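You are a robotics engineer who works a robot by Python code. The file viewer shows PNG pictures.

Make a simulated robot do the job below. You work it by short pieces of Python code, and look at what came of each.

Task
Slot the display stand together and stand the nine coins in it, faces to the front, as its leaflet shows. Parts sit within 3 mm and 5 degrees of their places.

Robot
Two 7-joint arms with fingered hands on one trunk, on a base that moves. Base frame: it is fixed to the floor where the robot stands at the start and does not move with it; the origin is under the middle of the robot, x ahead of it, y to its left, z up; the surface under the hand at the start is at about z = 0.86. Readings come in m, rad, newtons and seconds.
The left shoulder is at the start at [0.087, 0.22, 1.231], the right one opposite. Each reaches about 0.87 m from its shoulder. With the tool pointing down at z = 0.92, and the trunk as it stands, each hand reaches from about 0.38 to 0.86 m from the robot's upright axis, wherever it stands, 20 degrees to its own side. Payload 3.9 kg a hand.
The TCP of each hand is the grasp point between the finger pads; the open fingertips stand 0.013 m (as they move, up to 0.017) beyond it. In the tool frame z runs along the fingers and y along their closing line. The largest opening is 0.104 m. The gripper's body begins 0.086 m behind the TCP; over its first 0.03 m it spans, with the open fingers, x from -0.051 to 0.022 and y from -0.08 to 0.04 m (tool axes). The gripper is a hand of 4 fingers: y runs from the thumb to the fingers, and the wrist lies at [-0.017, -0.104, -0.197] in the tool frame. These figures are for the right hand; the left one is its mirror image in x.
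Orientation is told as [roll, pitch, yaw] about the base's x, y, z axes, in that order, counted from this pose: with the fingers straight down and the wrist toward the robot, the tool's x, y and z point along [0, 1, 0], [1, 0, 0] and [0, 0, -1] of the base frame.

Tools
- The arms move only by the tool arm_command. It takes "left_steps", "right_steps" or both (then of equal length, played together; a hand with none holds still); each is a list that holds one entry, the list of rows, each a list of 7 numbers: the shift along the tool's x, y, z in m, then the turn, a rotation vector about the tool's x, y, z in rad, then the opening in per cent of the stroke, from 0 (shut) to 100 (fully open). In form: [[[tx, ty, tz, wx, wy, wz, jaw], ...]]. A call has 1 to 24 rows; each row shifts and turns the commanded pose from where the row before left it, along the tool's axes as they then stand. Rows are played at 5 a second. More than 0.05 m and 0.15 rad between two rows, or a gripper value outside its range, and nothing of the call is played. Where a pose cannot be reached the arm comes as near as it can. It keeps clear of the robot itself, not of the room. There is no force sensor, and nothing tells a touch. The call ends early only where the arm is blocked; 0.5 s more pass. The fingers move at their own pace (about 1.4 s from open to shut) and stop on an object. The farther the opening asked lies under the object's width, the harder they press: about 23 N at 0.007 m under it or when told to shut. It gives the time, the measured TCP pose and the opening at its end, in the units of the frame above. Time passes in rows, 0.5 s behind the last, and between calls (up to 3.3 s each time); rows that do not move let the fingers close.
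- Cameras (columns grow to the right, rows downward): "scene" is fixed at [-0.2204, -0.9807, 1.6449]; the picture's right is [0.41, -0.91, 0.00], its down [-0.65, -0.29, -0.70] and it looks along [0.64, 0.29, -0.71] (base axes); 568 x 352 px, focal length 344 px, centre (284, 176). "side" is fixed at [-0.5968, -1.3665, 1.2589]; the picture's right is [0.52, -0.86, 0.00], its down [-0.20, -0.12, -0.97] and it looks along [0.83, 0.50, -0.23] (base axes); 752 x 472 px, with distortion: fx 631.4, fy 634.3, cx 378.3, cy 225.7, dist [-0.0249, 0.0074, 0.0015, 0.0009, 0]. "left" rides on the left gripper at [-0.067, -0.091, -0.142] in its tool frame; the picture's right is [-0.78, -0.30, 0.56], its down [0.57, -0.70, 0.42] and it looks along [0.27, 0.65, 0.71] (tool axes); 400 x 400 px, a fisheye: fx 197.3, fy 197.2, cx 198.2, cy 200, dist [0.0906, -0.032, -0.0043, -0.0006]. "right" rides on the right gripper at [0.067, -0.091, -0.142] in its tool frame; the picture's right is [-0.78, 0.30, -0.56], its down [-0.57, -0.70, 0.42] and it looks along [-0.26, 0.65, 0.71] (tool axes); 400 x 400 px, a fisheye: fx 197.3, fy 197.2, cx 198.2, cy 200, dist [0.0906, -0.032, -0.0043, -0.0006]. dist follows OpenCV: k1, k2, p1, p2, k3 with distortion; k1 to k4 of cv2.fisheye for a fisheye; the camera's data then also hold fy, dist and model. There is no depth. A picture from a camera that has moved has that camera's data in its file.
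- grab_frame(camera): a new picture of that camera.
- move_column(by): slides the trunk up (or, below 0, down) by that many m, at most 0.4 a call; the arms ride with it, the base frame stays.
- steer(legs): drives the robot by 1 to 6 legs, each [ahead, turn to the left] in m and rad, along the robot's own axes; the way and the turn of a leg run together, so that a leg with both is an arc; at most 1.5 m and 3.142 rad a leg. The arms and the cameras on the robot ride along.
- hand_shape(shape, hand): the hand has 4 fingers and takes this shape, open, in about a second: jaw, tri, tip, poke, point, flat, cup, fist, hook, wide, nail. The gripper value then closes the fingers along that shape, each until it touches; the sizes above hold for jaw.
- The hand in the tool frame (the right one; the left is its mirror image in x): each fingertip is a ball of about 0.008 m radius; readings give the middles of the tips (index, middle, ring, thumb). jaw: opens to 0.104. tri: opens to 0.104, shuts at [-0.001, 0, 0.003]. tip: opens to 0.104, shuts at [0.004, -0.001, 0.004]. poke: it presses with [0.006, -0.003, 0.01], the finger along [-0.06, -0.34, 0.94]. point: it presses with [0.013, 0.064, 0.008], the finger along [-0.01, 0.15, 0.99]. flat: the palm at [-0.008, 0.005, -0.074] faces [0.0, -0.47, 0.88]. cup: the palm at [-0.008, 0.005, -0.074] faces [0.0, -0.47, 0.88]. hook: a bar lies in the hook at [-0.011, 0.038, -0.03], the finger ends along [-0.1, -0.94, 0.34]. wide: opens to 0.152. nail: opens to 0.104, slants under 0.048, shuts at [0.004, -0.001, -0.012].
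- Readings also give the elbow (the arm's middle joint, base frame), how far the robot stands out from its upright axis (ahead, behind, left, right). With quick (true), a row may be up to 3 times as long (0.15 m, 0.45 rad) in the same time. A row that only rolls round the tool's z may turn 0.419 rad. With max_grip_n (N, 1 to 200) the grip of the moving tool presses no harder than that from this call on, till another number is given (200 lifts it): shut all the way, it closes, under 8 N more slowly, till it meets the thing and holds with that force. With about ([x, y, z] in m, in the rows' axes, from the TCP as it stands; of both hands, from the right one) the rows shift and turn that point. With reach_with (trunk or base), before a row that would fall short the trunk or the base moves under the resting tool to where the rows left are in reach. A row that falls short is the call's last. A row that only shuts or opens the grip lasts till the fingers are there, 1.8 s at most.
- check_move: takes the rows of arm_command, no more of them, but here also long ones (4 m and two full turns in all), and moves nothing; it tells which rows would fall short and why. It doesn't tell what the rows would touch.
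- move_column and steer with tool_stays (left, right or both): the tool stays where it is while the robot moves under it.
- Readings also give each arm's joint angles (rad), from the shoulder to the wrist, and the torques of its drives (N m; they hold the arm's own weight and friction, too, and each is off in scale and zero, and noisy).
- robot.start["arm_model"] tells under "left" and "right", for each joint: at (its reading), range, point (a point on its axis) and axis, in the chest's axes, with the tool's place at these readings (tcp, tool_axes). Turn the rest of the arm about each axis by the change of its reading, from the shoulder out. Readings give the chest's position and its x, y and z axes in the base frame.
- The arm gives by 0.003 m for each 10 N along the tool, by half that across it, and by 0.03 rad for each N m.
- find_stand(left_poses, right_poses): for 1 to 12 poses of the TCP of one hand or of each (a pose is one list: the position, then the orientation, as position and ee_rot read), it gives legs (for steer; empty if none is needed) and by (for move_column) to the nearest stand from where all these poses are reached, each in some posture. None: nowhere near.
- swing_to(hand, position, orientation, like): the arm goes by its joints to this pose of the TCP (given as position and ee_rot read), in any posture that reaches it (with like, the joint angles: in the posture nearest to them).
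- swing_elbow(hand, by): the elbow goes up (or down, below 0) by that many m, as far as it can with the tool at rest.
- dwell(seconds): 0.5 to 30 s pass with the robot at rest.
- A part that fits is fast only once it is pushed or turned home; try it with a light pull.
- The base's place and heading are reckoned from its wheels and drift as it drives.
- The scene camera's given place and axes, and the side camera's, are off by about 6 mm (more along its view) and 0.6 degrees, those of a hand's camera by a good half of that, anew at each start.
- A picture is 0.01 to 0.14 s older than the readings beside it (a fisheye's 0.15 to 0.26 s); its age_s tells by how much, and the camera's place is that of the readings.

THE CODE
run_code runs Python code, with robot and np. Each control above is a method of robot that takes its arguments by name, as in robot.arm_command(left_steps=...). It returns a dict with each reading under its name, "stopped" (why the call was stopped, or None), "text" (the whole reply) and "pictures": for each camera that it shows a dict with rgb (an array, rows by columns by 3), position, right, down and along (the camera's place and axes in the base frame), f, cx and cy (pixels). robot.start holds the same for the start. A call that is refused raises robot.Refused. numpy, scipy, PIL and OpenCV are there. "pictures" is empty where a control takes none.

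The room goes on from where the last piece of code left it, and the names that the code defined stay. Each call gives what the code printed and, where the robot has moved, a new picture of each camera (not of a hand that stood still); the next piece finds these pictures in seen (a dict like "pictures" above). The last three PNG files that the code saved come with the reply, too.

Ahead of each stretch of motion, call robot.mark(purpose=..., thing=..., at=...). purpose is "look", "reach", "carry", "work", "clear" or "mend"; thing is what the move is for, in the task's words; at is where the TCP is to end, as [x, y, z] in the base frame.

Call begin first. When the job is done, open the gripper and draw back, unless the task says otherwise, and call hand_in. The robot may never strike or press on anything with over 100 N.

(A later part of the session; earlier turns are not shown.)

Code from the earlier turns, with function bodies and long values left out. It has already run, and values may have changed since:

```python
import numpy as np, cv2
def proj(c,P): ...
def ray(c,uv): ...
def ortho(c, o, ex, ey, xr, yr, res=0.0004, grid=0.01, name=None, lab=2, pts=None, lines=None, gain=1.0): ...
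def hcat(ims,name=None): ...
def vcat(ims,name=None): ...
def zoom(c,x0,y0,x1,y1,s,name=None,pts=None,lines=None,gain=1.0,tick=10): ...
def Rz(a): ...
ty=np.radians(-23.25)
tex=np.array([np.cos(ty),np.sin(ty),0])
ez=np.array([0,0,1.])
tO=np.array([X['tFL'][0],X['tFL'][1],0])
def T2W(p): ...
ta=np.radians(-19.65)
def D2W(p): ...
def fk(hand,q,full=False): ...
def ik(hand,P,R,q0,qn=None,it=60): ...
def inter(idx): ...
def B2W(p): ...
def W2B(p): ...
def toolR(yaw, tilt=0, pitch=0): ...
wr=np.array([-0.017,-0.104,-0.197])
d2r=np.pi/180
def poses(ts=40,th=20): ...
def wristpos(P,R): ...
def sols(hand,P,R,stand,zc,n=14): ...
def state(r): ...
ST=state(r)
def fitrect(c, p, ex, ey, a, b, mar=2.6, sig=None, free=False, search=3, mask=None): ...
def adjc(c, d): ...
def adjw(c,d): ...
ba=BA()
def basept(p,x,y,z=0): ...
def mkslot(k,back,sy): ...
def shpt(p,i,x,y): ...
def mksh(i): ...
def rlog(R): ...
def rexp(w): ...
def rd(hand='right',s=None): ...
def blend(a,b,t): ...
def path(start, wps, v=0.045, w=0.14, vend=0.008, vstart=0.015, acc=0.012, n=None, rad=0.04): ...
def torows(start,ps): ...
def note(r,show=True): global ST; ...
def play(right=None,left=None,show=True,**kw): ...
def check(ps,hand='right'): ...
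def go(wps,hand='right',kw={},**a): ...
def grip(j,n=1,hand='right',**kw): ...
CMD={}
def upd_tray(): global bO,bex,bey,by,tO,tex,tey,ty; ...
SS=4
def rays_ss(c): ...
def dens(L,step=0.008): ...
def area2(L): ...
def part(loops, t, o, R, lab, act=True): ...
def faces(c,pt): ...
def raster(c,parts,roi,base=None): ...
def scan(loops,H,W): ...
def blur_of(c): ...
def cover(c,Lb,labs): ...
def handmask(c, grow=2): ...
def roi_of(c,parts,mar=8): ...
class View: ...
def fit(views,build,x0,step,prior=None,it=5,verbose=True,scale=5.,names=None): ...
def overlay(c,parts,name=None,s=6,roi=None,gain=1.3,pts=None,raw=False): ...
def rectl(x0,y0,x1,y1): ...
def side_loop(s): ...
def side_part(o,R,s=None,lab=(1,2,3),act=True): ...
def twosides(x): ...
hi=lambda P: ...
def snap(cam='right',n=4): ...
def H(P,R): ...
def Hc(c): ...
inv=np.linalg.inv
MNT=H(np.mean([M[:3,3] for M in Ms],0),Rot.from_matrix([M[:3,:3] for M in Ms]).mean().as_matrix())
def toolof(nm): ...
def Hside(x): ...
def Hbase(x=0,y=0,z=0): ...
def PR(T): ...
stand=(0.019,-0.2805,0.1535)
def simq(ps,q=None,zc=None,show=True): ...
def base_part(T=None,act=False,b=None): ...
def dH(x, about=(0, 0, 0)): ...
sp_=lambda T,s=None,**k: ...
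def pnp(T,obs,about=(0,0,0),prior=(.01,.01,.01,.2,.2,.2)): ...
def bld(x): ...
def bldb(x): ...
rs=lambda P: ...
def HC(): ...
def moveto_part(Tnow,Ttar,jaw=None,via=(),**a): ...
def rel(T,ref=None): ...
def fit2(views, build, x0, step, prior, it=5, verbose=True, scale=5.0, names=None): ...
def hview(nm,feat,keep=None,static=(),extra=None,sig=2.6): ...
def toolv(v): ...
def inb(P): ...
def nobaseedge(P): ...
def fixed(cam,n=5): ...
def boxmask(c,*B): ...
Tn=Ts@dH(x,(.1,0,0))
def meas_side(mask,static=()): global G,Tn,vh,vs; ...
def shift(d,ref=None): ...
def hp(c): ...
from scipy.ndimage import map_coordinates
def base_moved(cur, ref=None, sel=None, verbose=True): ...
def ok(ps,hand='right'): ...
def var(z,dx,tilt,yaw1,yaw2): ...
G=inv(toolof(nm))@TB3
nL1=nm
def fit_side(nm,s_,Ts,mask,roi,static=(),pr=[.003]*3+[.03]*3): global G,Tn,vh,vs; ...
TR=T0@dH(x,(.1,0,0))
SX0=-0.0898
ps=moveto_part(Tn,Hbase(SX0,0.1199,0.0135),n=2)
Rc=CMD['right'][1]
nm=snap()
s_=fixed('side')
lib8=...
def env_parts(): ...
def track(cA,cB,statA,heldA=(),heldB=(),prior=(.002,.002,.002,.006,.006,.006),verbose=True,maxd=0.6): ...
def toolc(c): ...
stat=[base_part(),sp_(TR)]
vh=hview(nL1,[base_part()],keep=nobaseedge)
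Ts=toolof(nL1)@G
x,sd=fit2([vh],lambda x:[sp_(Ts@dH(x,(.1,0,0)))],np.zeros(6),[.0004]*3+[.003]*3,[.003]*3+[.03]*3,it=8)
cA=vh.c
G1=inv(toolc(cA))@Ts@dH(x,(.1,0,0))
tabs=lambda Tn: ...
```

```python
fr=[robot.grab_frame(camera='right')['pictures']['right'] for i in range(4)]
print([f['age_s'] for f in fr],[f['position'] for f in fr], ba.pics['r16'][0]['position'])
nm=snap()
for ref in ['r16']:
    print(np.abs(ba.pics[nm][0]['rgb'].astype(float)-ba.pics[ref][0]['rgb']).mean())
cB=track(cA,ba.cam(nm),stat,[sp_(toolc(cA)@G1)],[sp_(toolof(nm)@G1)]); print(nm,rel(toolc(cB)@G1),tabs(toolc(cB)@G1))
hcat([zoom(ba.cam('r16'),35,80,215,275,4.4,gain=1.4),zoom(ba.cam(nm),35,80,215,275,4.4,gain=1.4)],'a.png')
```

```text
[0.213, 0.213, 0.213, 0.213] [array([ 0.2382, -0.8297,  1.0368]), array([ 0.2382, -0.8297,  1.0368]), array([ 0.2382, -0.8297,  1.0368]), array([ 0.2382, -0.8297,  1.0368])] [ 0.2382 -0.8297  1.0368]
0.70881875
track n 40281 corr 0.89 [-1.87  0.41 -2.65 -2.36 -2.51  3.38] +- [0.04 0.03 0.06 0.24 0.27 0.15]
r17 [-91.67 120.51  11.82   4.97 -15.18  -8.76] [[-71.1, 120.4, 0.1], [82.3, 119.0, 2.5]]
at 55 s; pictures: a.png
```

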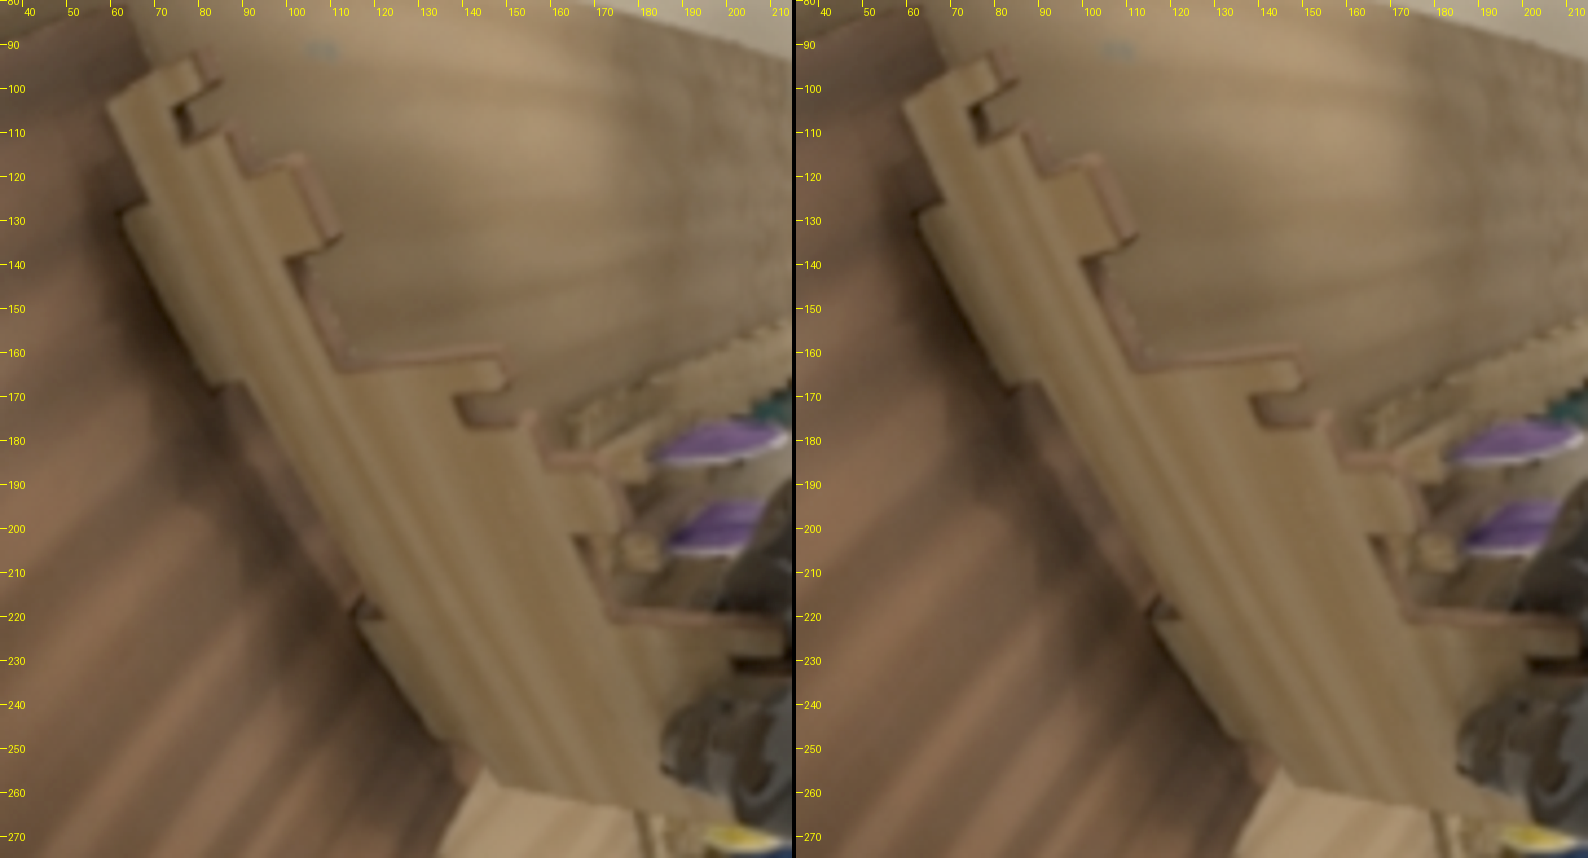

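```python
note(robot.dwell(seconds=0.5))
nm=snap(); s_=fixed('side')
print(np.abs(ba.pics[nm][0]['rgb'].astype(float)-ba.pics['r16'][0]['rgb']).mean(), ba.pics[nm][0]['position'])
cB=track(cA,ba.cam(nm),stat,[sp_(toolc(cA)@G1)],[sp_(toolof(nm)@G1)]); print(nm,rel(toolc(cB)@G1),tabs(toolc(cB)@G1))
hcat([zoom(ba.cam('r16'),35,80,215,275,4.4,gain=1.4),zoom(ba.cam(nm),35,80,215,275,4.4,gain=1.4)],'a.png')
```

```text
right t 55.6 pos [ 0.3794 -0.7381  0.9717] rpy [-0.687, -0.019, 1.589] w 0.0012 | off mm [ 0.8 -0.6  1.3] mrad [-1.5  0.8  0.9]
   q [-0.74, 0.604, 0.997, 2.157, 1.897, -1.532, -1.967] elbow [-0.0339, -0.6832, 1.0599] chest 1.2213 tau [-2.8, 9.7, 9.66, 3.26, 0.14, 0.48, 0.19]
   tips [[0.0075, 0.0073, 0.0043], [-0.0112, 0.007, 0.0024], [-0.0295, -0.0039, -0.0639], [-0.0002, -0.0081, 0.0021]]
1.5775354166666666 [ 0.2383 -0.8298  1.0368]
track n 41069 corr 0.94 [-1.04  0.2  -1.87 -1.4  -1.66  2.64] +- [0.04 0.03 0.06 0.24 0.26 0.15]
r18 [-91.01 121.21  12.19   5.46 -16.02  -7.43] [[-70.4, 121.1, 0.5], [83.0, 120.0, 3.0]]
at 56 s; pictures: scene, side, a.png
```

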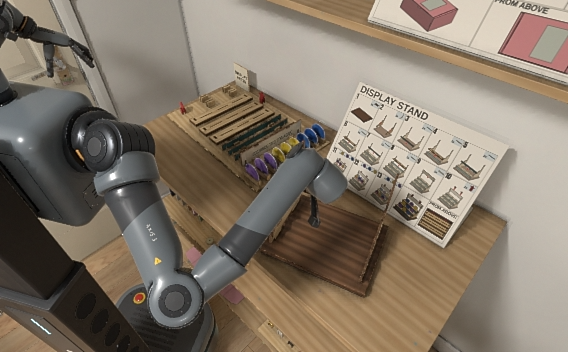

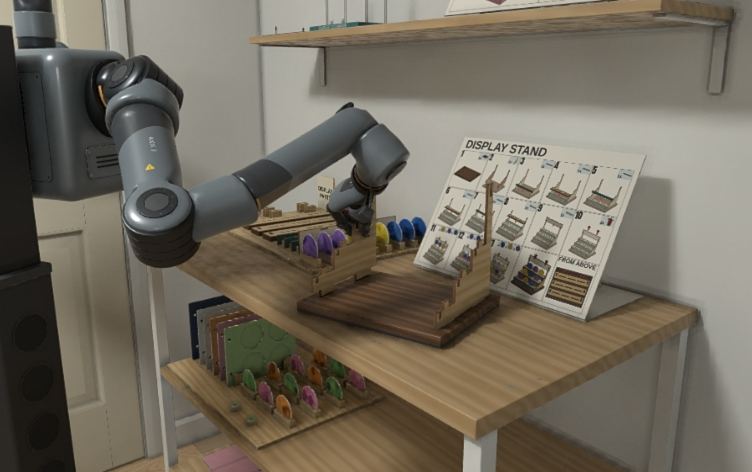

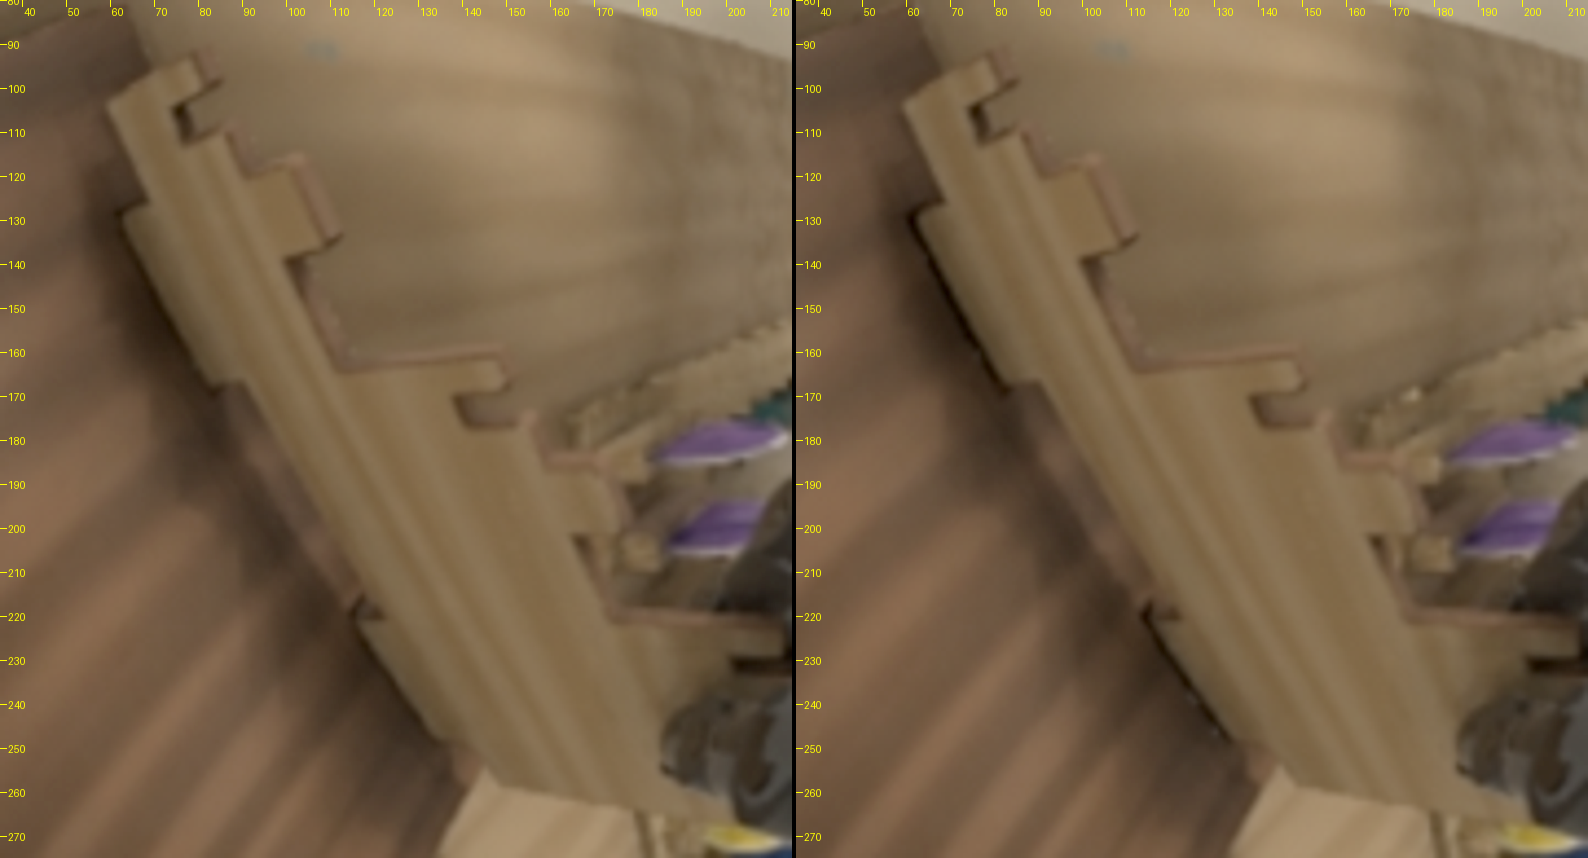

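```python
lib9=r'''
def fit2(views,build,x0,step,prior,it=6,verbose=True,scale=5.,names=None,tol=0.1):
    n0=len(x0); x=list(x0); step=list(np.ones(n0)*step); prior=list(np.ones(n0)*prior); own=[]
    for v in views:
        v.c0=getattr(v,'c0',v.c); v.cs=getattr(v,'cs',None)
        if v.cs is not None: own.append(np.arange(len(x),len(x)+6)); x+=[0]*6; step+=[.0004]*3+[.002]*3; prior+=list(v.cs)
        else: own.append(np.arange(0))
    x=np.array(x,float); step=np.array(step); prior=np.array(prior); x00=x.copy(); N=len(x)
    def setc(v,o,x):
        if len(o):
            d=x[o].copy(); piv=getattr(v,'piv',np.zeros(3)); d[:3]+=piv-rexp(d[3:])@piv; v.c=adjc(v.c0,d)
    def fv(v,o,x):
        setc(v,o,x); return v.res(build(x[:n0])+getattr(v,'feat',[]))*v.w
    def geo(v,o):
        # picture motion of the model's outline per parameter: sets a basis of steps that all move about 0.4 px
        idx=np.r_[np.arange(n0),o].astype(int)
        def pix(x):
            setc(v,o,x); out=[]
            for p in build(x[:n0])+getattr(v,'feat',[]):
                if p['act']:
                    L=np.concatenate(p['loops']); L=L[::max(1,len(L)//40)]
                    for s in(-.5,.5): out.append(proj(v.c,p['o']+np.c_[L,np.full(len(L),s*p['t'])]@p['R'].T))
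            return np.concatenate(out)
        p0=pix(x); Hh,Ww=v.c['rgb'].shape[:2]; ins=(p0.min(1)>0)&(p0[:,0]<Ww)&(p0[:,1]<Hh)
        if ins.sum()<4: ins[:]=True
        Jg=np.stack([(pix(x+np.eye(N)[i]*step*.1)-p0)[ins].ravel()*10 for i in idx],1); M=Jg.T@Jg/ins.sum()
        lam,U=np.linalg.eigh(M); sc=np.minimum(0.35/np.sqrt(np.maximum(lam,1e-9)),2.5/np.sqrt(((U*(step/prior)[idx,None])**2).sum(0)))
        return idx,U*sc
    B=[geo(v,o) for v,o in zip(views,own)]
    for k in range(it):
        Hm=np.zeros((N,N)); b=np.zeros(N); R_=[]
        for v,o,(idx,U) in zip(views,own,B):
            setc(v,o,x); v.prep(build(x[:n0])+getattr(v,'feat',[])); r=fv(v,o,x); w=np.repeat(1/(1+(r**2).mean(1)/scale**2),3); r=r.ravel(); J=[]
            for u in U.T:
                d=np.zeros(N); d[idx]=u*step[idx]; J.append((fv(v,o,x+d)-fv(v,o,x-d)).ravel()/2)
            J=np.stack(J,1)@np.linalg.inv(U)
            Hm[np.ix_(idx,idx)]+=J.T@(J*w[:,None]); b[idx]+=J.T@(w*r); R_.append(((w*r*r).sum(),w.sum()))
        n=sum(a for a,_ in R_)/sum(a for _,a in R_)*25
        pw=(step/prior)**2; Hm=Hm/n+np.diag(pw); b=b/n+pw*(x-x00)/step; dx=-np.linalg.solve(Hm,b)*step
        cost=lambda x:sum(np.log1p((fv(v,o,x)**2).mean(1)/scale**2).sum() for v,o in zip(views,own))*scale**2*3/n+(((x-x00)/prior)**2).sum()
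        al=(0.5,1,1.7,3); a=al[int(np.argmin([cost(x+a*dx) for a in al]))]; x=x+a*dx
        if np.abs(a*dx/step).max()<tol*2: break
    for v,o in zip(views,own): setc(v,o,x)
    sd=np.sqrt(np.diag(np.linalg.inv(Hm)))*step
    if verbose:
        print('it',k+1,'rms',[round(float((a/b)**.5),1) for a,b in R_],' '.join('%s%.2f(%.2f)'%((names[i]+'=') if names else '',x[i]*1e3,sd[i]*1e3) for i in range(n0)))
        for o in own:
            if len(o): print('   cam',np.round(x[o]*1e3,1))
    return x[:n0],sd[:n0]
def settle(show=False): note(robot.dwell(seconds=0.5),show)
'''
open('lib9.py','w').write(lib9); exec(lib9)
for k in ['r2','r3','r5','r11','r13']: ba.prior['n_'+k]=(np.zeros(6),np.array([.0009]*3+[.003]*3))
Ts=toolc(cB)@G1
for lab,useS in(('hand',0),('both',1)):
    vh=View(cB,[base_part()],mask=handmask(cB,3)); vs=View(s_,[base_part()],mask=boxmask(s_,(0,0,752,194),(320,185,371,239)))
    x,sd=fit2([vh,vs][:1+useS],lambda x:[sp_(Ts@dH(x,(.1,0,0)))],np.zeros(6),[.0004]*3+[.003]*3,[.004]*3+[.04]*3,it=8); Tn=Ts@dH(x,(.1,0,0)); print(lab,rel(Tn),tabs(Tn))
vh=hview(nm,[base_part()],keep=nobaseedge)
x,sd=fit2([vh,vs],lambda x:[sp_(Ts@dH(x,(.1,0,0)))],np.zeros(6),[.0004]*3+[.003]*3,[.004]*3+[.04]*3,it=8); Tn=Ts@dH(x,(.1,0,0)); print('free cam',rel(Tn),tabs(Tn))
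overlay(vh.c,[sp_(Tn),base_part(act=True)],'a.png',s=7,roi=(45,80,215,275))
```

```text
it 2 rms [2.8] -0.11(0.09) -0.00(0.11) -0.32(0.15) -1.03(1.13) 0.93(1.64) -0.91(1.28)
hand [-91.12 121.3   11.96   4.44 -15.08  -8.34] [[-70.5, 121.2, 0.3], [82.8, 119.9, 2.6]]
it 2 rms [2.8, 4.1] -0.13(0.09) -0.22(0.11) -0.12(0.12) -2.77(1.17) 2.14(1.55) -0.67(1.26)
both [-91.14 121.06  12.28   2.7  -13.86  -8.12] [[-70.6, 120.9, 0.6], [82.8, 119.7, 2.7]]
it 6 rms [2.8, 3.7] 1.63(0.30) -0.13(0.25) -0.07(0.20) -3.83(2.11) 5.91(1.87) 6.74(1.64)
   cam [-0.3  1.5 -0.7  3.1 -3.5  0. ]
free cam [-89.39 120.39  12.74   1.59 -10.11  -0.7 ] [[-68.9, 120.4, 0.9], [84.5, 120.3, 2.5]]
at 56 s; pictures: a.png
```

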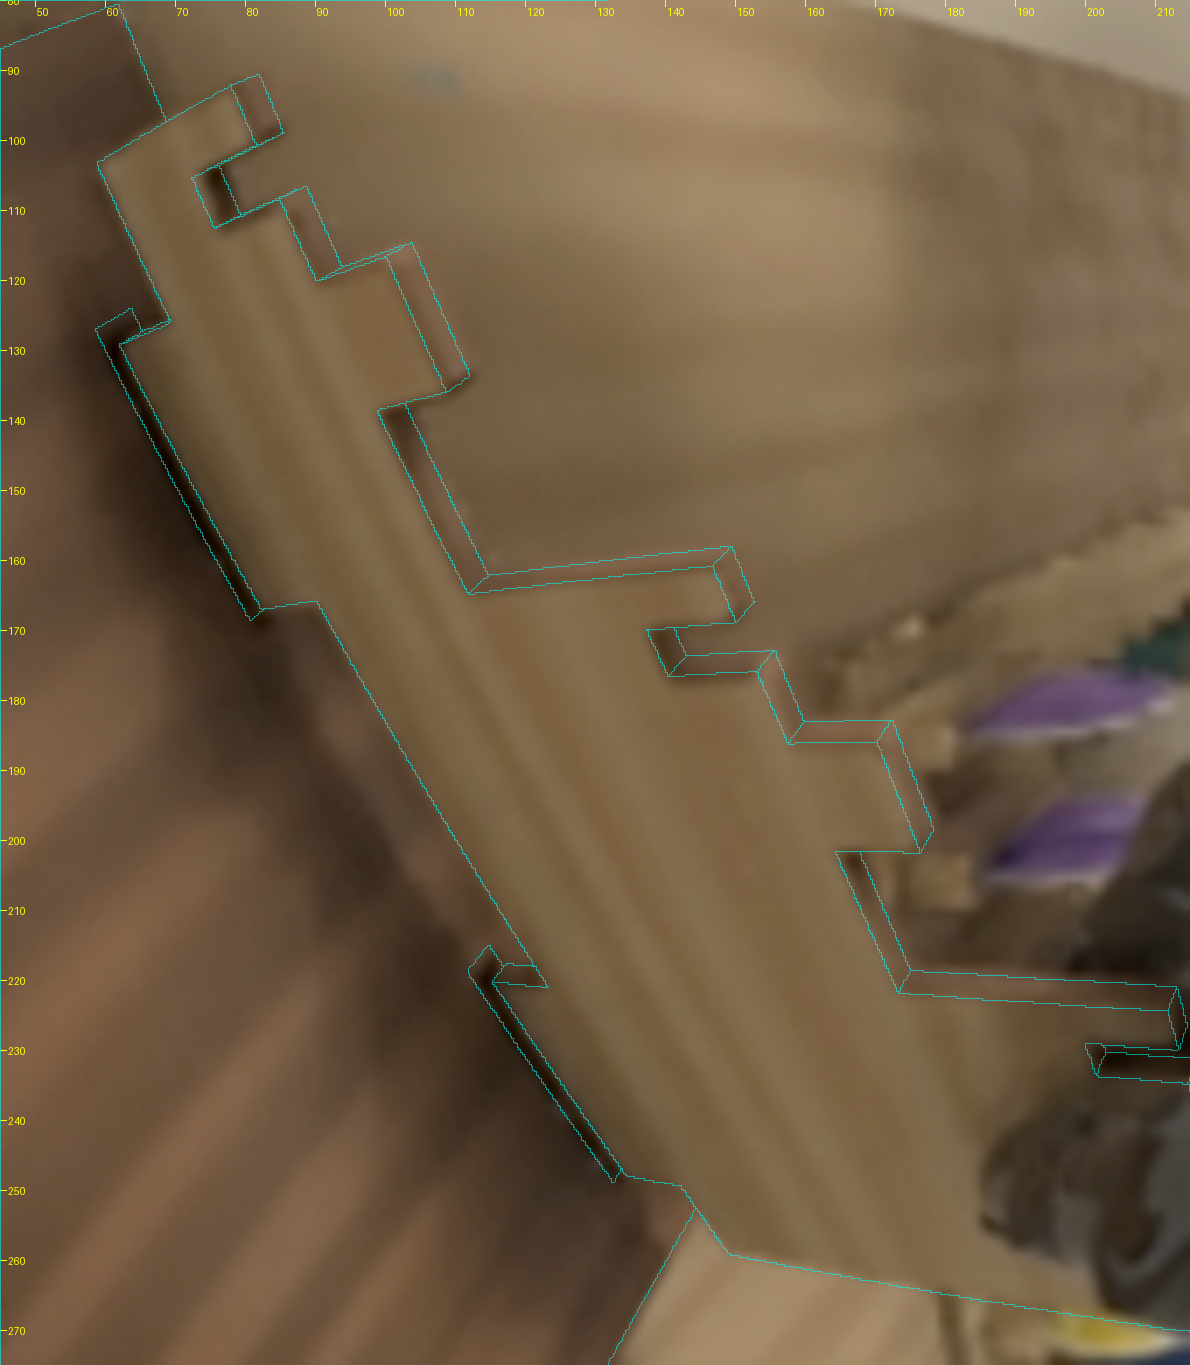

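```python
G=inv(toolv(vh))@Tn; cRef=vh.c
Rc=CMD['right'][1]
robot.mark(purpose='carry',thing='second side panel',at=list(shift([0,0,-13])))
play(right=[(shift([0,-0.1,-1.5]),Rc,0),(shift([0,-.1,-4]),Rc,0),(shift([0,-.1,-7]),Rc,0)]); settle()
nm=snap(); s_=fixed('side'); cB=track(cRef,ba.cam(nm),stat,[sp_(Tn)],[sp_(toolof(nm)@G)]); Ts=toolc(cB)@G; print(rel(Ts),tabs(Ts))
x,sd=fit2([View(cB,[base_part()],mask=handmask(cB,3))],lambda x:[sp_(Ts@dH(x,(.1,0,0)))],np.zeros(6),[.0004]*3+[.003]*3,[.004]*3+[.04]*3,it=8); Tn=Ts@dH(x,(.1,0,0)); print(rel(Tn),tabs(Tn))
hcat([overlay(cB,[sp_(Tn),base_part(act=True)],s=4.4,roi=(35,80,215,275)),zoom(cB,35,80,215,275,4.4,gain=1.4)],'a.png')
```

```text
right t 56.7 pos [ 0.3795 -0.7369  0.9628] rpy [-0.687, -0.019, 1.589] w 0.0012 | off mm [ 0.9  0.7 -0.6] mrad [-1.5  0.8  0.9]
   q [-0.737, 0.595, 0.977, 2.152, 1.883, -1.525, -1.981] elbow [-0.0338, -0.6801, 1.0606] chest 1.2213 tau [-3.53, 8.94, 9.3, 3.59, 0.08, 0.53, 0.22]
   tips [[0.0075, 0.0073, 0.0043], [-0.0112, 0.007, 0.0024], [-0.0295, -0.0039, -0.0639], [-0.0002, -0.0081, 0.0021]]
track n 44639 corr 0.98 [ 0.42  1.37  1.78  3.55 -2.31  0.65] +- [0.03 0.03 0.05 0.23 0.24 0.14]
[-89.12 120.99   4.96   1.42 -10.29  -0.86] [[-68.6, 121.0, -6.8], [84.8, 120.9, -5.3]]
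it 3 rms [2.8] 0.05(0.09) -0.35(0.12) -0.10(0.15) -4.60(1.18) -1.96(1.68) -0.65(1.23)
[-89.07 120.7    4.67  -3.18 -12.25  -1.54] [[-68.5, 120.6, -7.1], [84.9, 120.4, -5.2]]
at 57 s; pictures: scene, right, side, a.png
```

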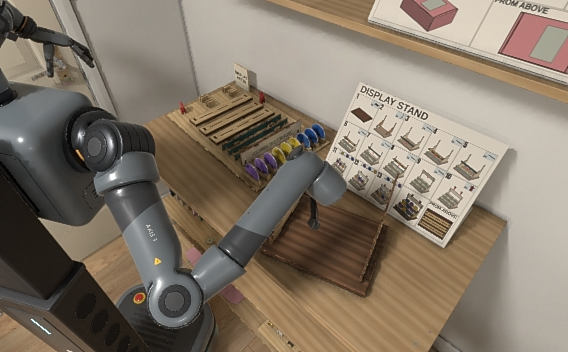

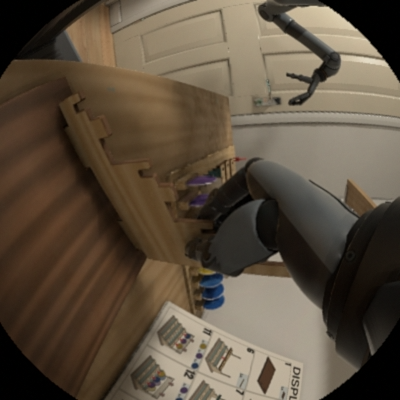

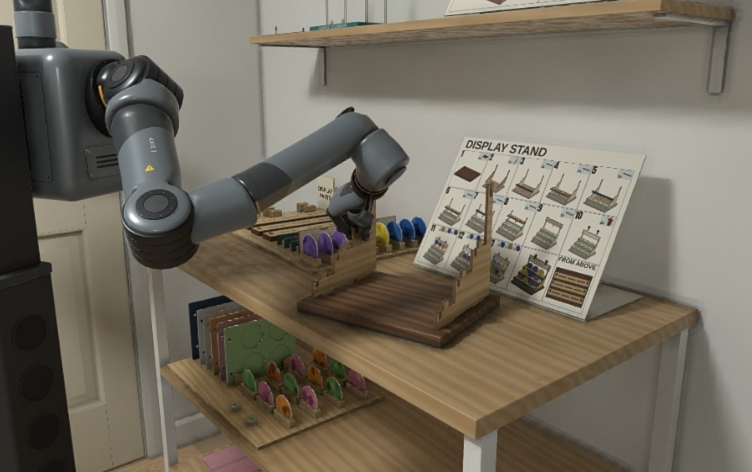

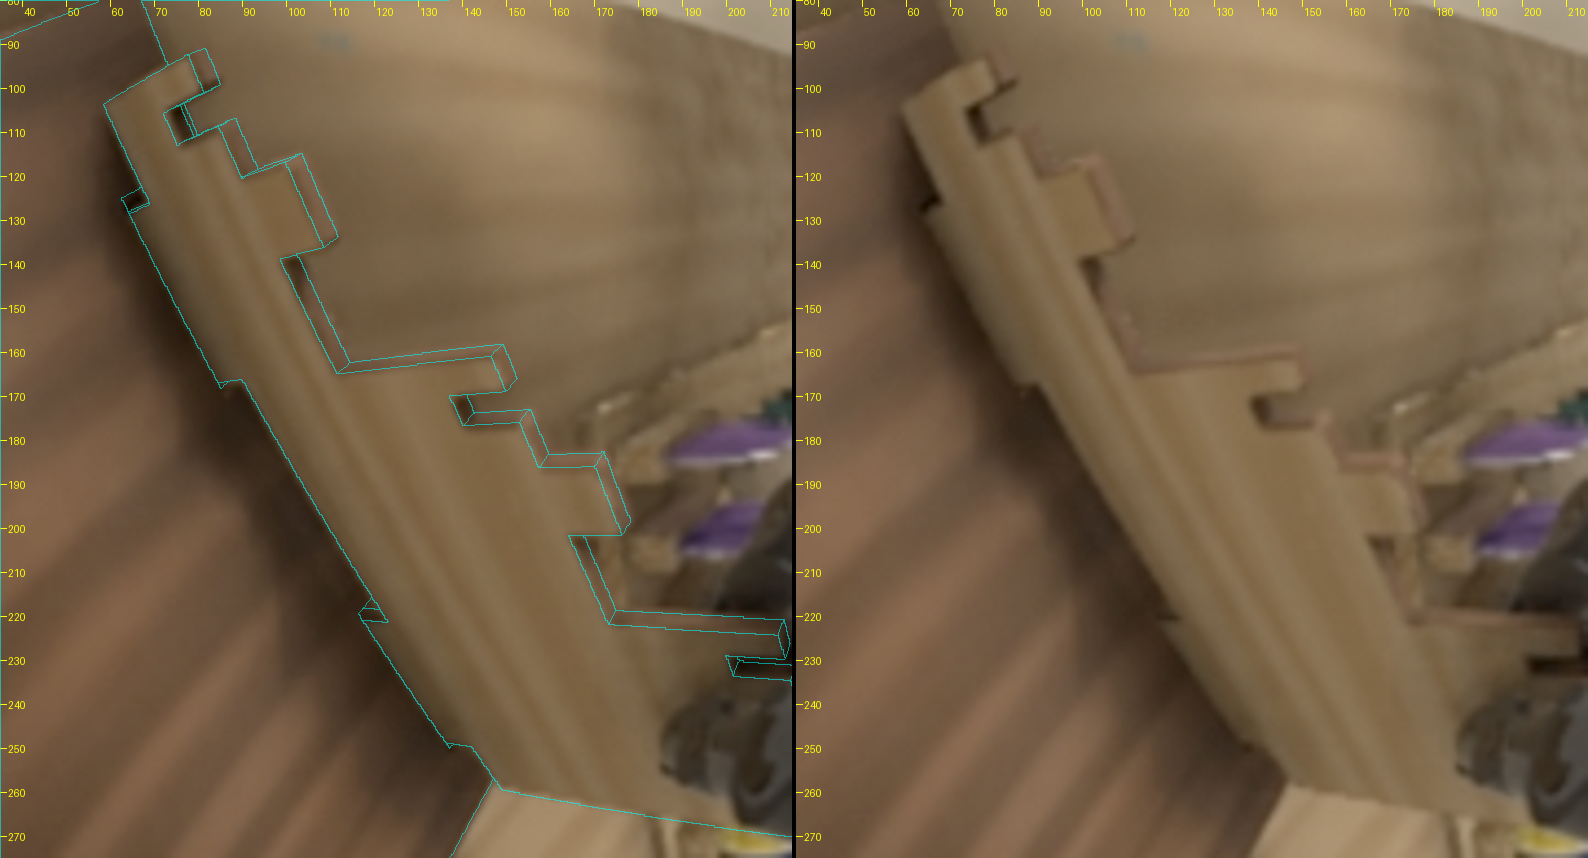

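```python
ps=moveto_part(Tn,Hbase(-0.0895,0.120,-0.0012),n=3)
robot.mark(purpose='work',thing='second side panel',at=list(ps[-1][0]))
play(right=ps+[ps[-1]])
P1,R1,_=CMD['right']; P1=P1+[0,0,0.001]
back=P1-0.07*(Hbase()[:3,:3]@np.array([np.sin(40*d2r),0,-np.cos(40*d2r)]))
robot.mark(purpose='clear',thing='second side panel',at=list(back))
play(right=[(P1,R1,0),(P1,R1,22)]+path((P1,R1,22),[(back,R1,24)],v=0.025,vstart=0.008)); settle()
```

```text
right t 58.1 pos [ 0.3795 -0.7385  0.9579] rpy [-0.678, -0.023, 1.588] w 0.0012 | off mm [ 0.4 -0.1  2.1] mrad [-1.5 -2.2 -1.4]
   q [-0.731, 0.6, 0.962, 2.136, 1.876, -1.527, -1.984] elbow [-0.0345, -0.6762, 1.0565] chest 1.2214 tau [-3.06, 8.45, 8.21, 2.9, -0.17, 0.31, 0.18]
   tips [[0.0075, 0.0073, 0.0043], [-0.0112, 0.007, 0.0024], [-0.0295, -0.0039, -0.0639], [-0.0002, -0.0081, 0.0021]]
right t 60.5 pos [ 0.3343 -0.735   1.0114] rpy [-0.676, -0.023, 1.586] w 0.0248 | off mm [0.1 1.  1. ] mrad [-1.5 -0.2 -3.4]
   q [-0.824, 0.546, 1.164, 2.244, 2.019, -1.625, -1.925] elbow [-0.0591, -0.667, 1.0704] chest 1.2213 tau [-4.62, 8.79, 8.72, 2.4, 0.14, 0.4, 0.15]
   tips [[0.0091, 0.0203, 0.0041], [-0.0107, 0.0199, 0.0038], [-0.0294, -0.0069, -0.054], [0.0004, -0.0205, 0.0038]]
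at 61 s; pictures: scene, right, side
```

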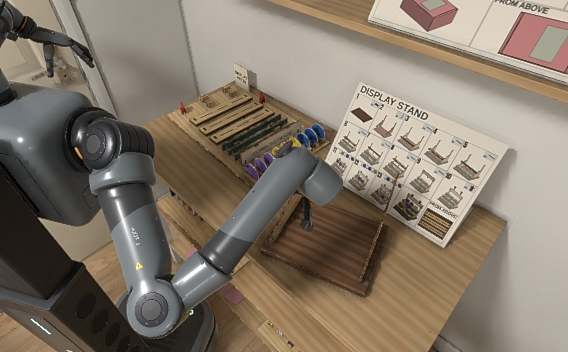

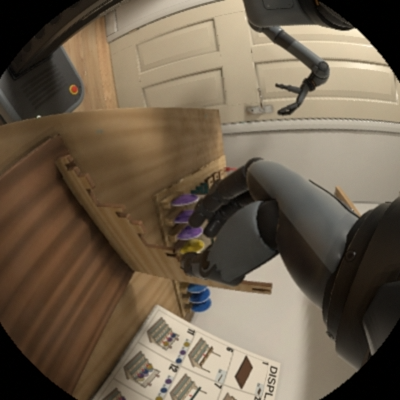

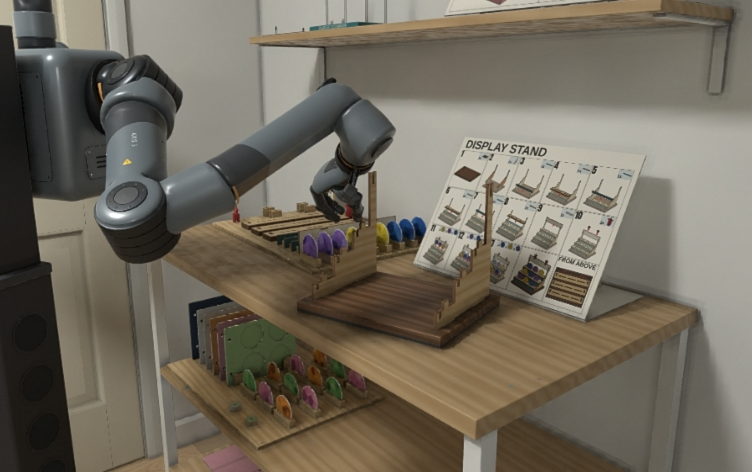

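```python
nm=snap(); s_=fixed('side'); sc_=fixed('scene'); T0=Hbase(-0.0893,0.12,0)
cB=track(cRef,ba.cam(nm),stat+[sp_(T0)],[sp_(toolc(cRef)@G)],[]); 
x,sd=fit2([View(cB,[base_part()],mask=handmask(cB,3)),View(s_,[base_part()],mask=boxmask(s_,(300,100,366,226)))],lambda x:[sp_(T0@dH(x,(.1,0,0)))],np.zeros(6),[.0004]*3+[.003]*3,[.003]*3+[.05,.02,.02]); TL=T0@dH(x,(.1,0,0)); print(rel(TL),rel(TR))
base_moved({'side':s_,'scene':sc_})
upd_tray()
ims=[]
for n,y in(('scene',-0.3205),('l1',-0.3165),('l0',-0.3165),('r1',-0.3205)):
    ims.append(ortho(ba.cam(n),T2W([0,y,0]),tex,ez,(0.02,0.33),(0.855,0.91),res=0.0002,gain=1.8))
for n,y in(('scene',-0.4255),('side',-0.4255),('l1',-0.4215)):
    ims.append(ortho(ba.cam(n),T2W([0,y,0]),tex,ez,(0.02,0.33),(0.855,0.925),res=0.0002,gain=1.4))
vcat(ims[:4],'a.png'); vcat(ims[4:],'b.png')
```

```text
track n 51301 corr 0.82 [ 0.1   0.74  1.   -0.66 -4.59  0.99] +- [0.05 0.04 0.08 0.27 0.29 0.19]
it 4 rms [3.2, 3.8] 0.59(0.22) 0.83(0.14) 0.16(0.15) -3.45(1.13) 8.88(1.77) -1.14(1.32)
[-88.71 120.94   1.05  -3.45   8.88  -1.14] [ -88.86 -119.96    0.02    2.14   -0.68    3.53]
base moved ['side', 'scene'] [-0.01 -0.06 -0.68]
at 61 s; pictures: a.png, b.png
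```

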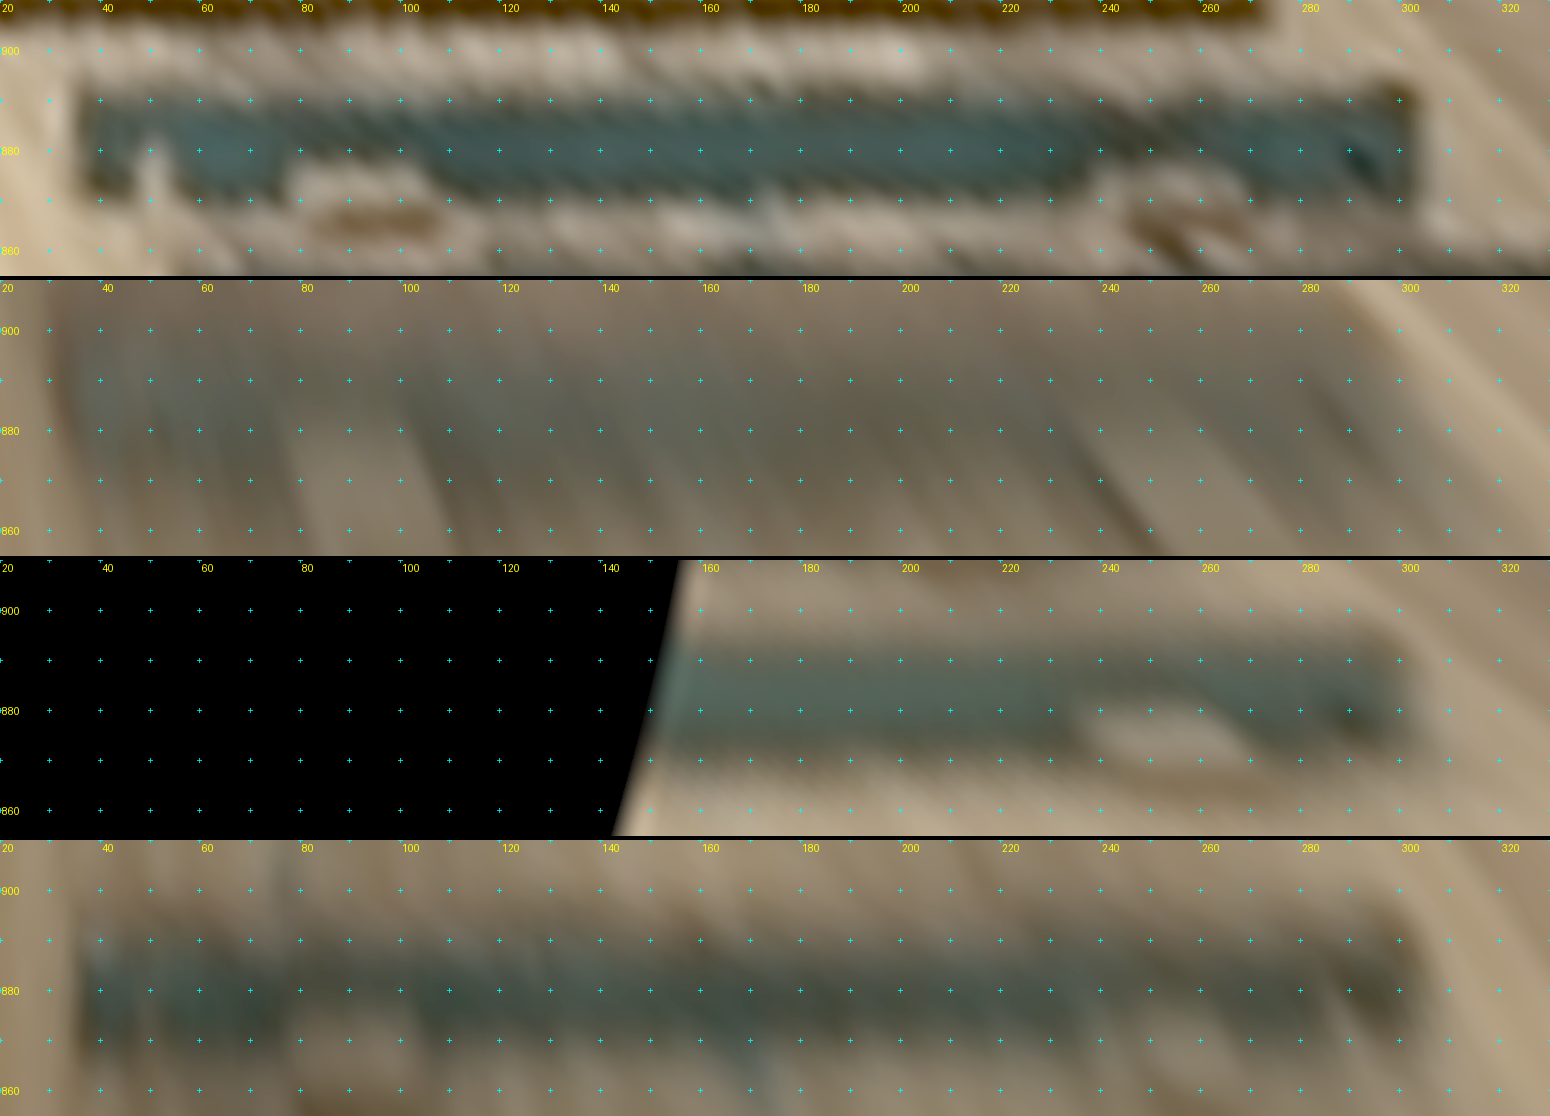

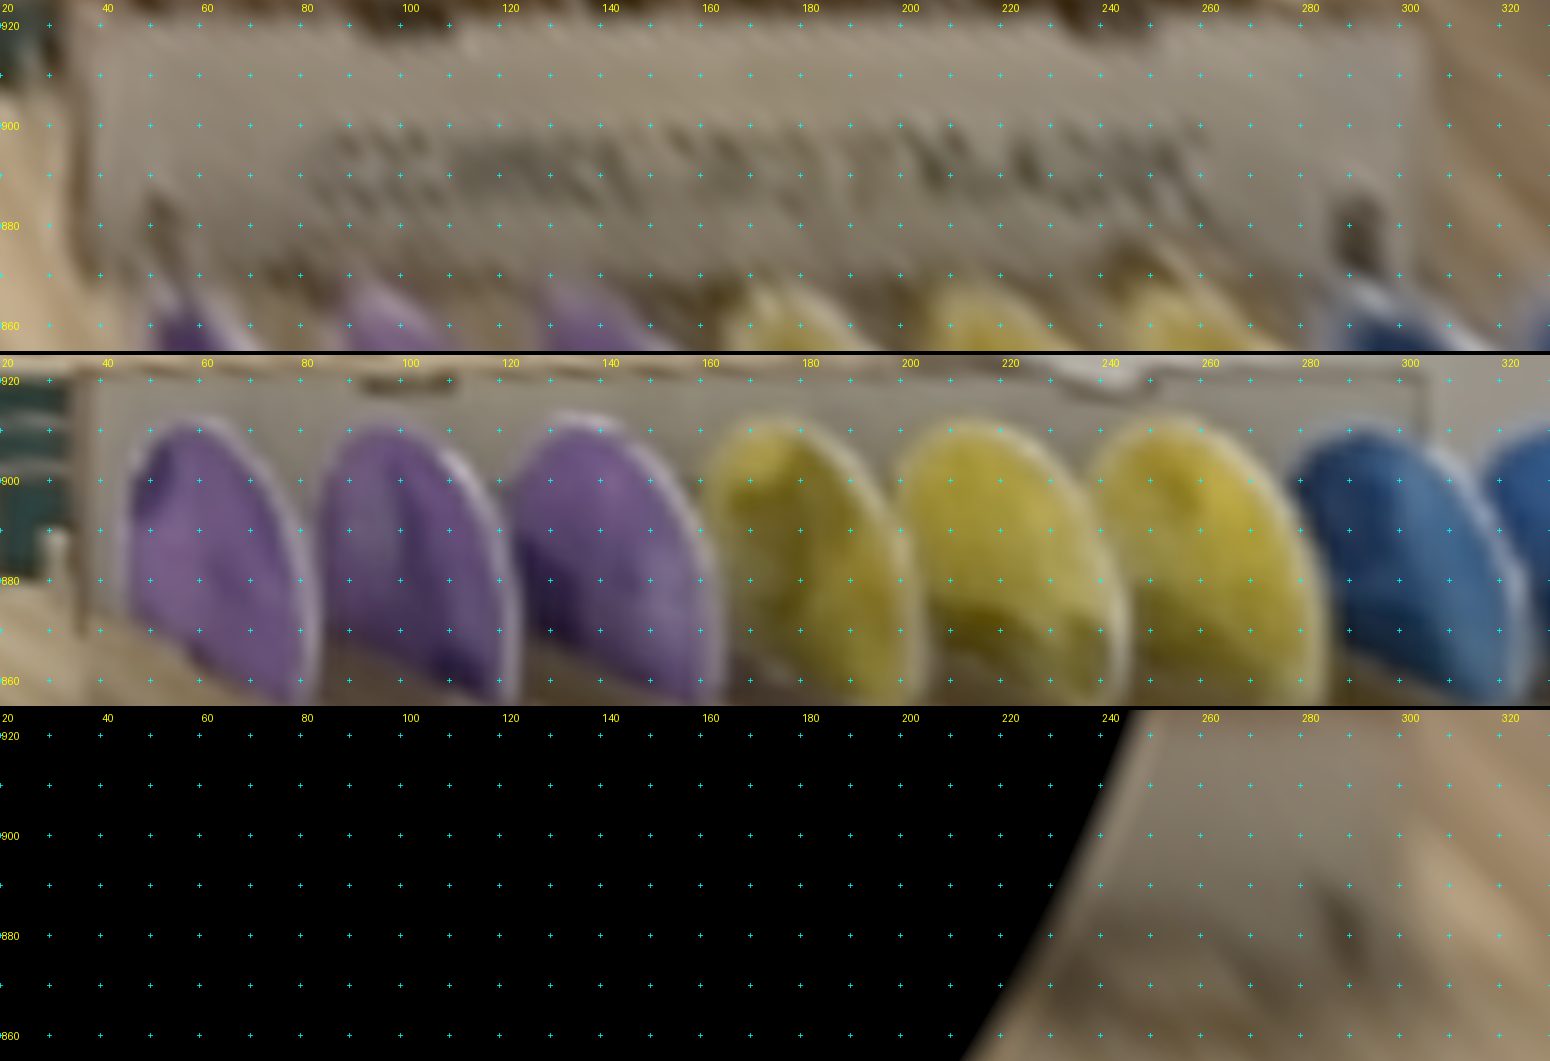

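```python
lib10=r'''
RP=dict(L=.268,H=.023,nw=.007,nd=.0115,t=.004,s=.12)
HP=dict(L=.268,H=.053,nw=.007,nd=.017,t=.004,s=.12,ux=.07,uw=.020,ud=.004)
def bar_loop(r):
    L=[(-r['L']/2,0)]
    for s in(-r['s'],r['s']): L+=[(s-r['nw']/2,0),(s-r['nw']/2,r['nd']),(s+r['nw']/2,r['nd']),(s+r['nw']/2,0)]
    L+=[(r['L']/2,0),(r['L']/2,r['H'])]
    if 'ux' in r:
        for s in(r['ux'],-r['ux']): L+=[(s+r['uw']/2,r['H']),(s+r['uw']/2,r['H']-r['ud']),(s-r['uw']/2,r['H']-r['ud']),(s-r['uw']/2,r['H'])]
    return L+[(-r['L']/2,r['H'])]
# bars, shelves, coins and stars: own axes as they stand in the stand (x back, y left, z up)
YZ=np.array([[0,1,0],[0,0,1],[1,0,0.]]).T
def bar_part(T,r=None,act=True,lab=(10,11,12)): r=r or RP; return part([bar_loop(r)],r['t'],T[:3,3],T[:3,:3]@YZ,lab,act)
def Htray(x,y,z,yaw=0): return H(T2W([x,y,z]),Rz(ty+yaw))
def box(T,lo,hi): lo=np.array(lo,float); hi=np.array(hi,float); return (inv(T),(lo+hi)/2,(hi-lo)/2)
def sdbox(b,P):
    q=np.abs(P@b[0][:3,:3].T+b[0][:3,3]-b[1])-b[2]; return np.linalg.norm(np.maximum(q,0),axis=-1)+np.minimum(q.max(-1),0)
OBS={}
def set_obs():
    Hd=H([0,0,0],Rz(ta)); B=Hbase(); Tt=Htray(0,0,0); lf=env_parts()[0]
    OBS['wallshelf']=box(Hd,[.765,-1.05,1.335],[1.0,.15,1.60]); OBS['wall']=box(Hd,[.99,-2,0],[1.2,1,2]); OBS['table']=box(Hd,[.415,-1.04,.82],[1.0,.115,.861])
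    OBS['leaflet']=box(H(lf['o'],lf['R']),[-.212,-.152,-.004],[.212,.152,.002]); OBS['sign']=box(Tt,[.32,-.09,.86],[.335,.01,.98])
    for n,y in(('L',.12),('R',-.12)):
        OBS['post'+n]=box(B,[.083,y-.002,0],[.106,y+.002,.2])
        for i in range(3): OBS['step%d'%(i+1)+n]=box(B,[-.089+.06*i,y-.002,0],[.106,y+.002,.038+.035*i])
HS=np.array([[.008,.02,.004,.008],[-.011,.02,.004,.008],[0,-.02,.003,.008],[.01,.045,-.035,.012],[-.012,.045,-.035,.012],[-.035,.04,-.035,.012],[.01,.03,-.08,.016],[-.033,.03,-.08,.016],[-.012,-.01,-.11,.04],[0,-.03,-.035,.013],[-.005,-.035,-.075,.02],[-.017,-.055,-.135,.04],[.072,-.098,-.152,.028]])
def clear(ps,held=None,zc=None,lim=0.035,skip=(),arm=True):
    ps=[CMD['right']]+list(ps); ps=[blend(a,b,t) for a,b in zip(ps[:-1],ps[1:]) for t in(1/3,2/3,1)]; out={}
    Q=simq(ps[2::3],zc=zc,show=False) if arm else None; zc=zc or ST['chest position'][2]; Rb=Rz(stand[2]); o=np.array([stand[0],stand[1],zc])
    for i,(P,R,j) in enumerate(ps):
        grp={'hand':(P+HS[:,:3]@R.T,HS[:,3]),'wrist':((P+R@wr)[None],0.085)}
        if held is not None: grp['part']=(P+held@R.T,0)
        if arm and i%3==2:
            pts=fk('right',Q[i//3],True)[2]@Rb.T+o; grp['arm']=(np.r_[np.linspace(pts[1],pts[3],6),np.linspace(pts[3],pts[5],8)],np.r_[[.065]*6,.075,[.055]*7])
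        for g,(X_,r) in grp.items():
            for k,b in OBS.items():
                if k in skip: continue
                d=(sdbox(b,X_)-r).min()
                if d<out.get((g,k),(lim,0))[0]: out[(g,k)]=(d,i//3+1)
    print('rows',len(ps)//3,'near:',{a+'/'+b:(round(float(d)*1e3),i) for (a,b),(d,i) in out.items()})
    if arm: print('   min wrist-shoulder',round(min(np.linalg.norm(P+R@wr-o-Rb@[.07,-.2175,.0075]) for P,R,j in ps),3),'max',round(max(np.linalg.norm(P+R@wr-o-Rb@[.07,-.2175,.0075]) for P,R,j in ps),3))
def heldpts(p):
    L=dens(p['loops'][0],0.012); return np.concatenate([p['o']+np.c_[L,np.full(len(L),s*p['t'])]@p['R'].T for s in(-.5,.5)])
def column(by):
    r=robot.move_column(by=by)
    for h in CMD: CMD[h]=(CMD[h][0]+[0,0,by],)+tuple(CMD[h][1:])
    note(r)
'''
open('lib10.py','w').write(lib10); exec(lib10); set_obs()
def tray_bars(x):
    r=dict(RP,H=x[9],L=x[10]); h=dict(HP,H=x[11],L=x[10])
    return [bar_part(Htray(x[i*2],x[i*2+1],x[8],np.pi/2),r if i<3 else h,lab=(10,11,12) if i<3 else (13,11,12)) for i in range(4)]
hi2=lambda P:P[:,2]>0.880
Vt=[View(ba.cam(n),keep=hi2,mask=handmask(ba.cam(n)) if n[0] in 'rl' else None) for n in ['scene','l1','r1','r0']]
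x,sd=fit2(Vt,tray_bars,[.17,-.3185,.17,-.3535,.17,-.3885,.17,-.4235,.8685,.023,.268,.053],.0006,[.003]*8+[.0003,.002,.002,.002],it=4)
xbars=x
overlay(Vt[0].c,tray_bars(x),'a.png',s=12)
```

```text
it 4 rms [5.4, 2.6, 2.6, 3.1] 170.02(0.31) -319.38(0.15) 169.57(0.34) -354.53(0.12) 170.31(0.39) -389.60(0.17) 170.66(0.30) -424.53(0.14) 868.94(0.15) 22.55(0.27) 269.24(0.38) 53.25(0.29)
at 61 s; pictures: a.png
```

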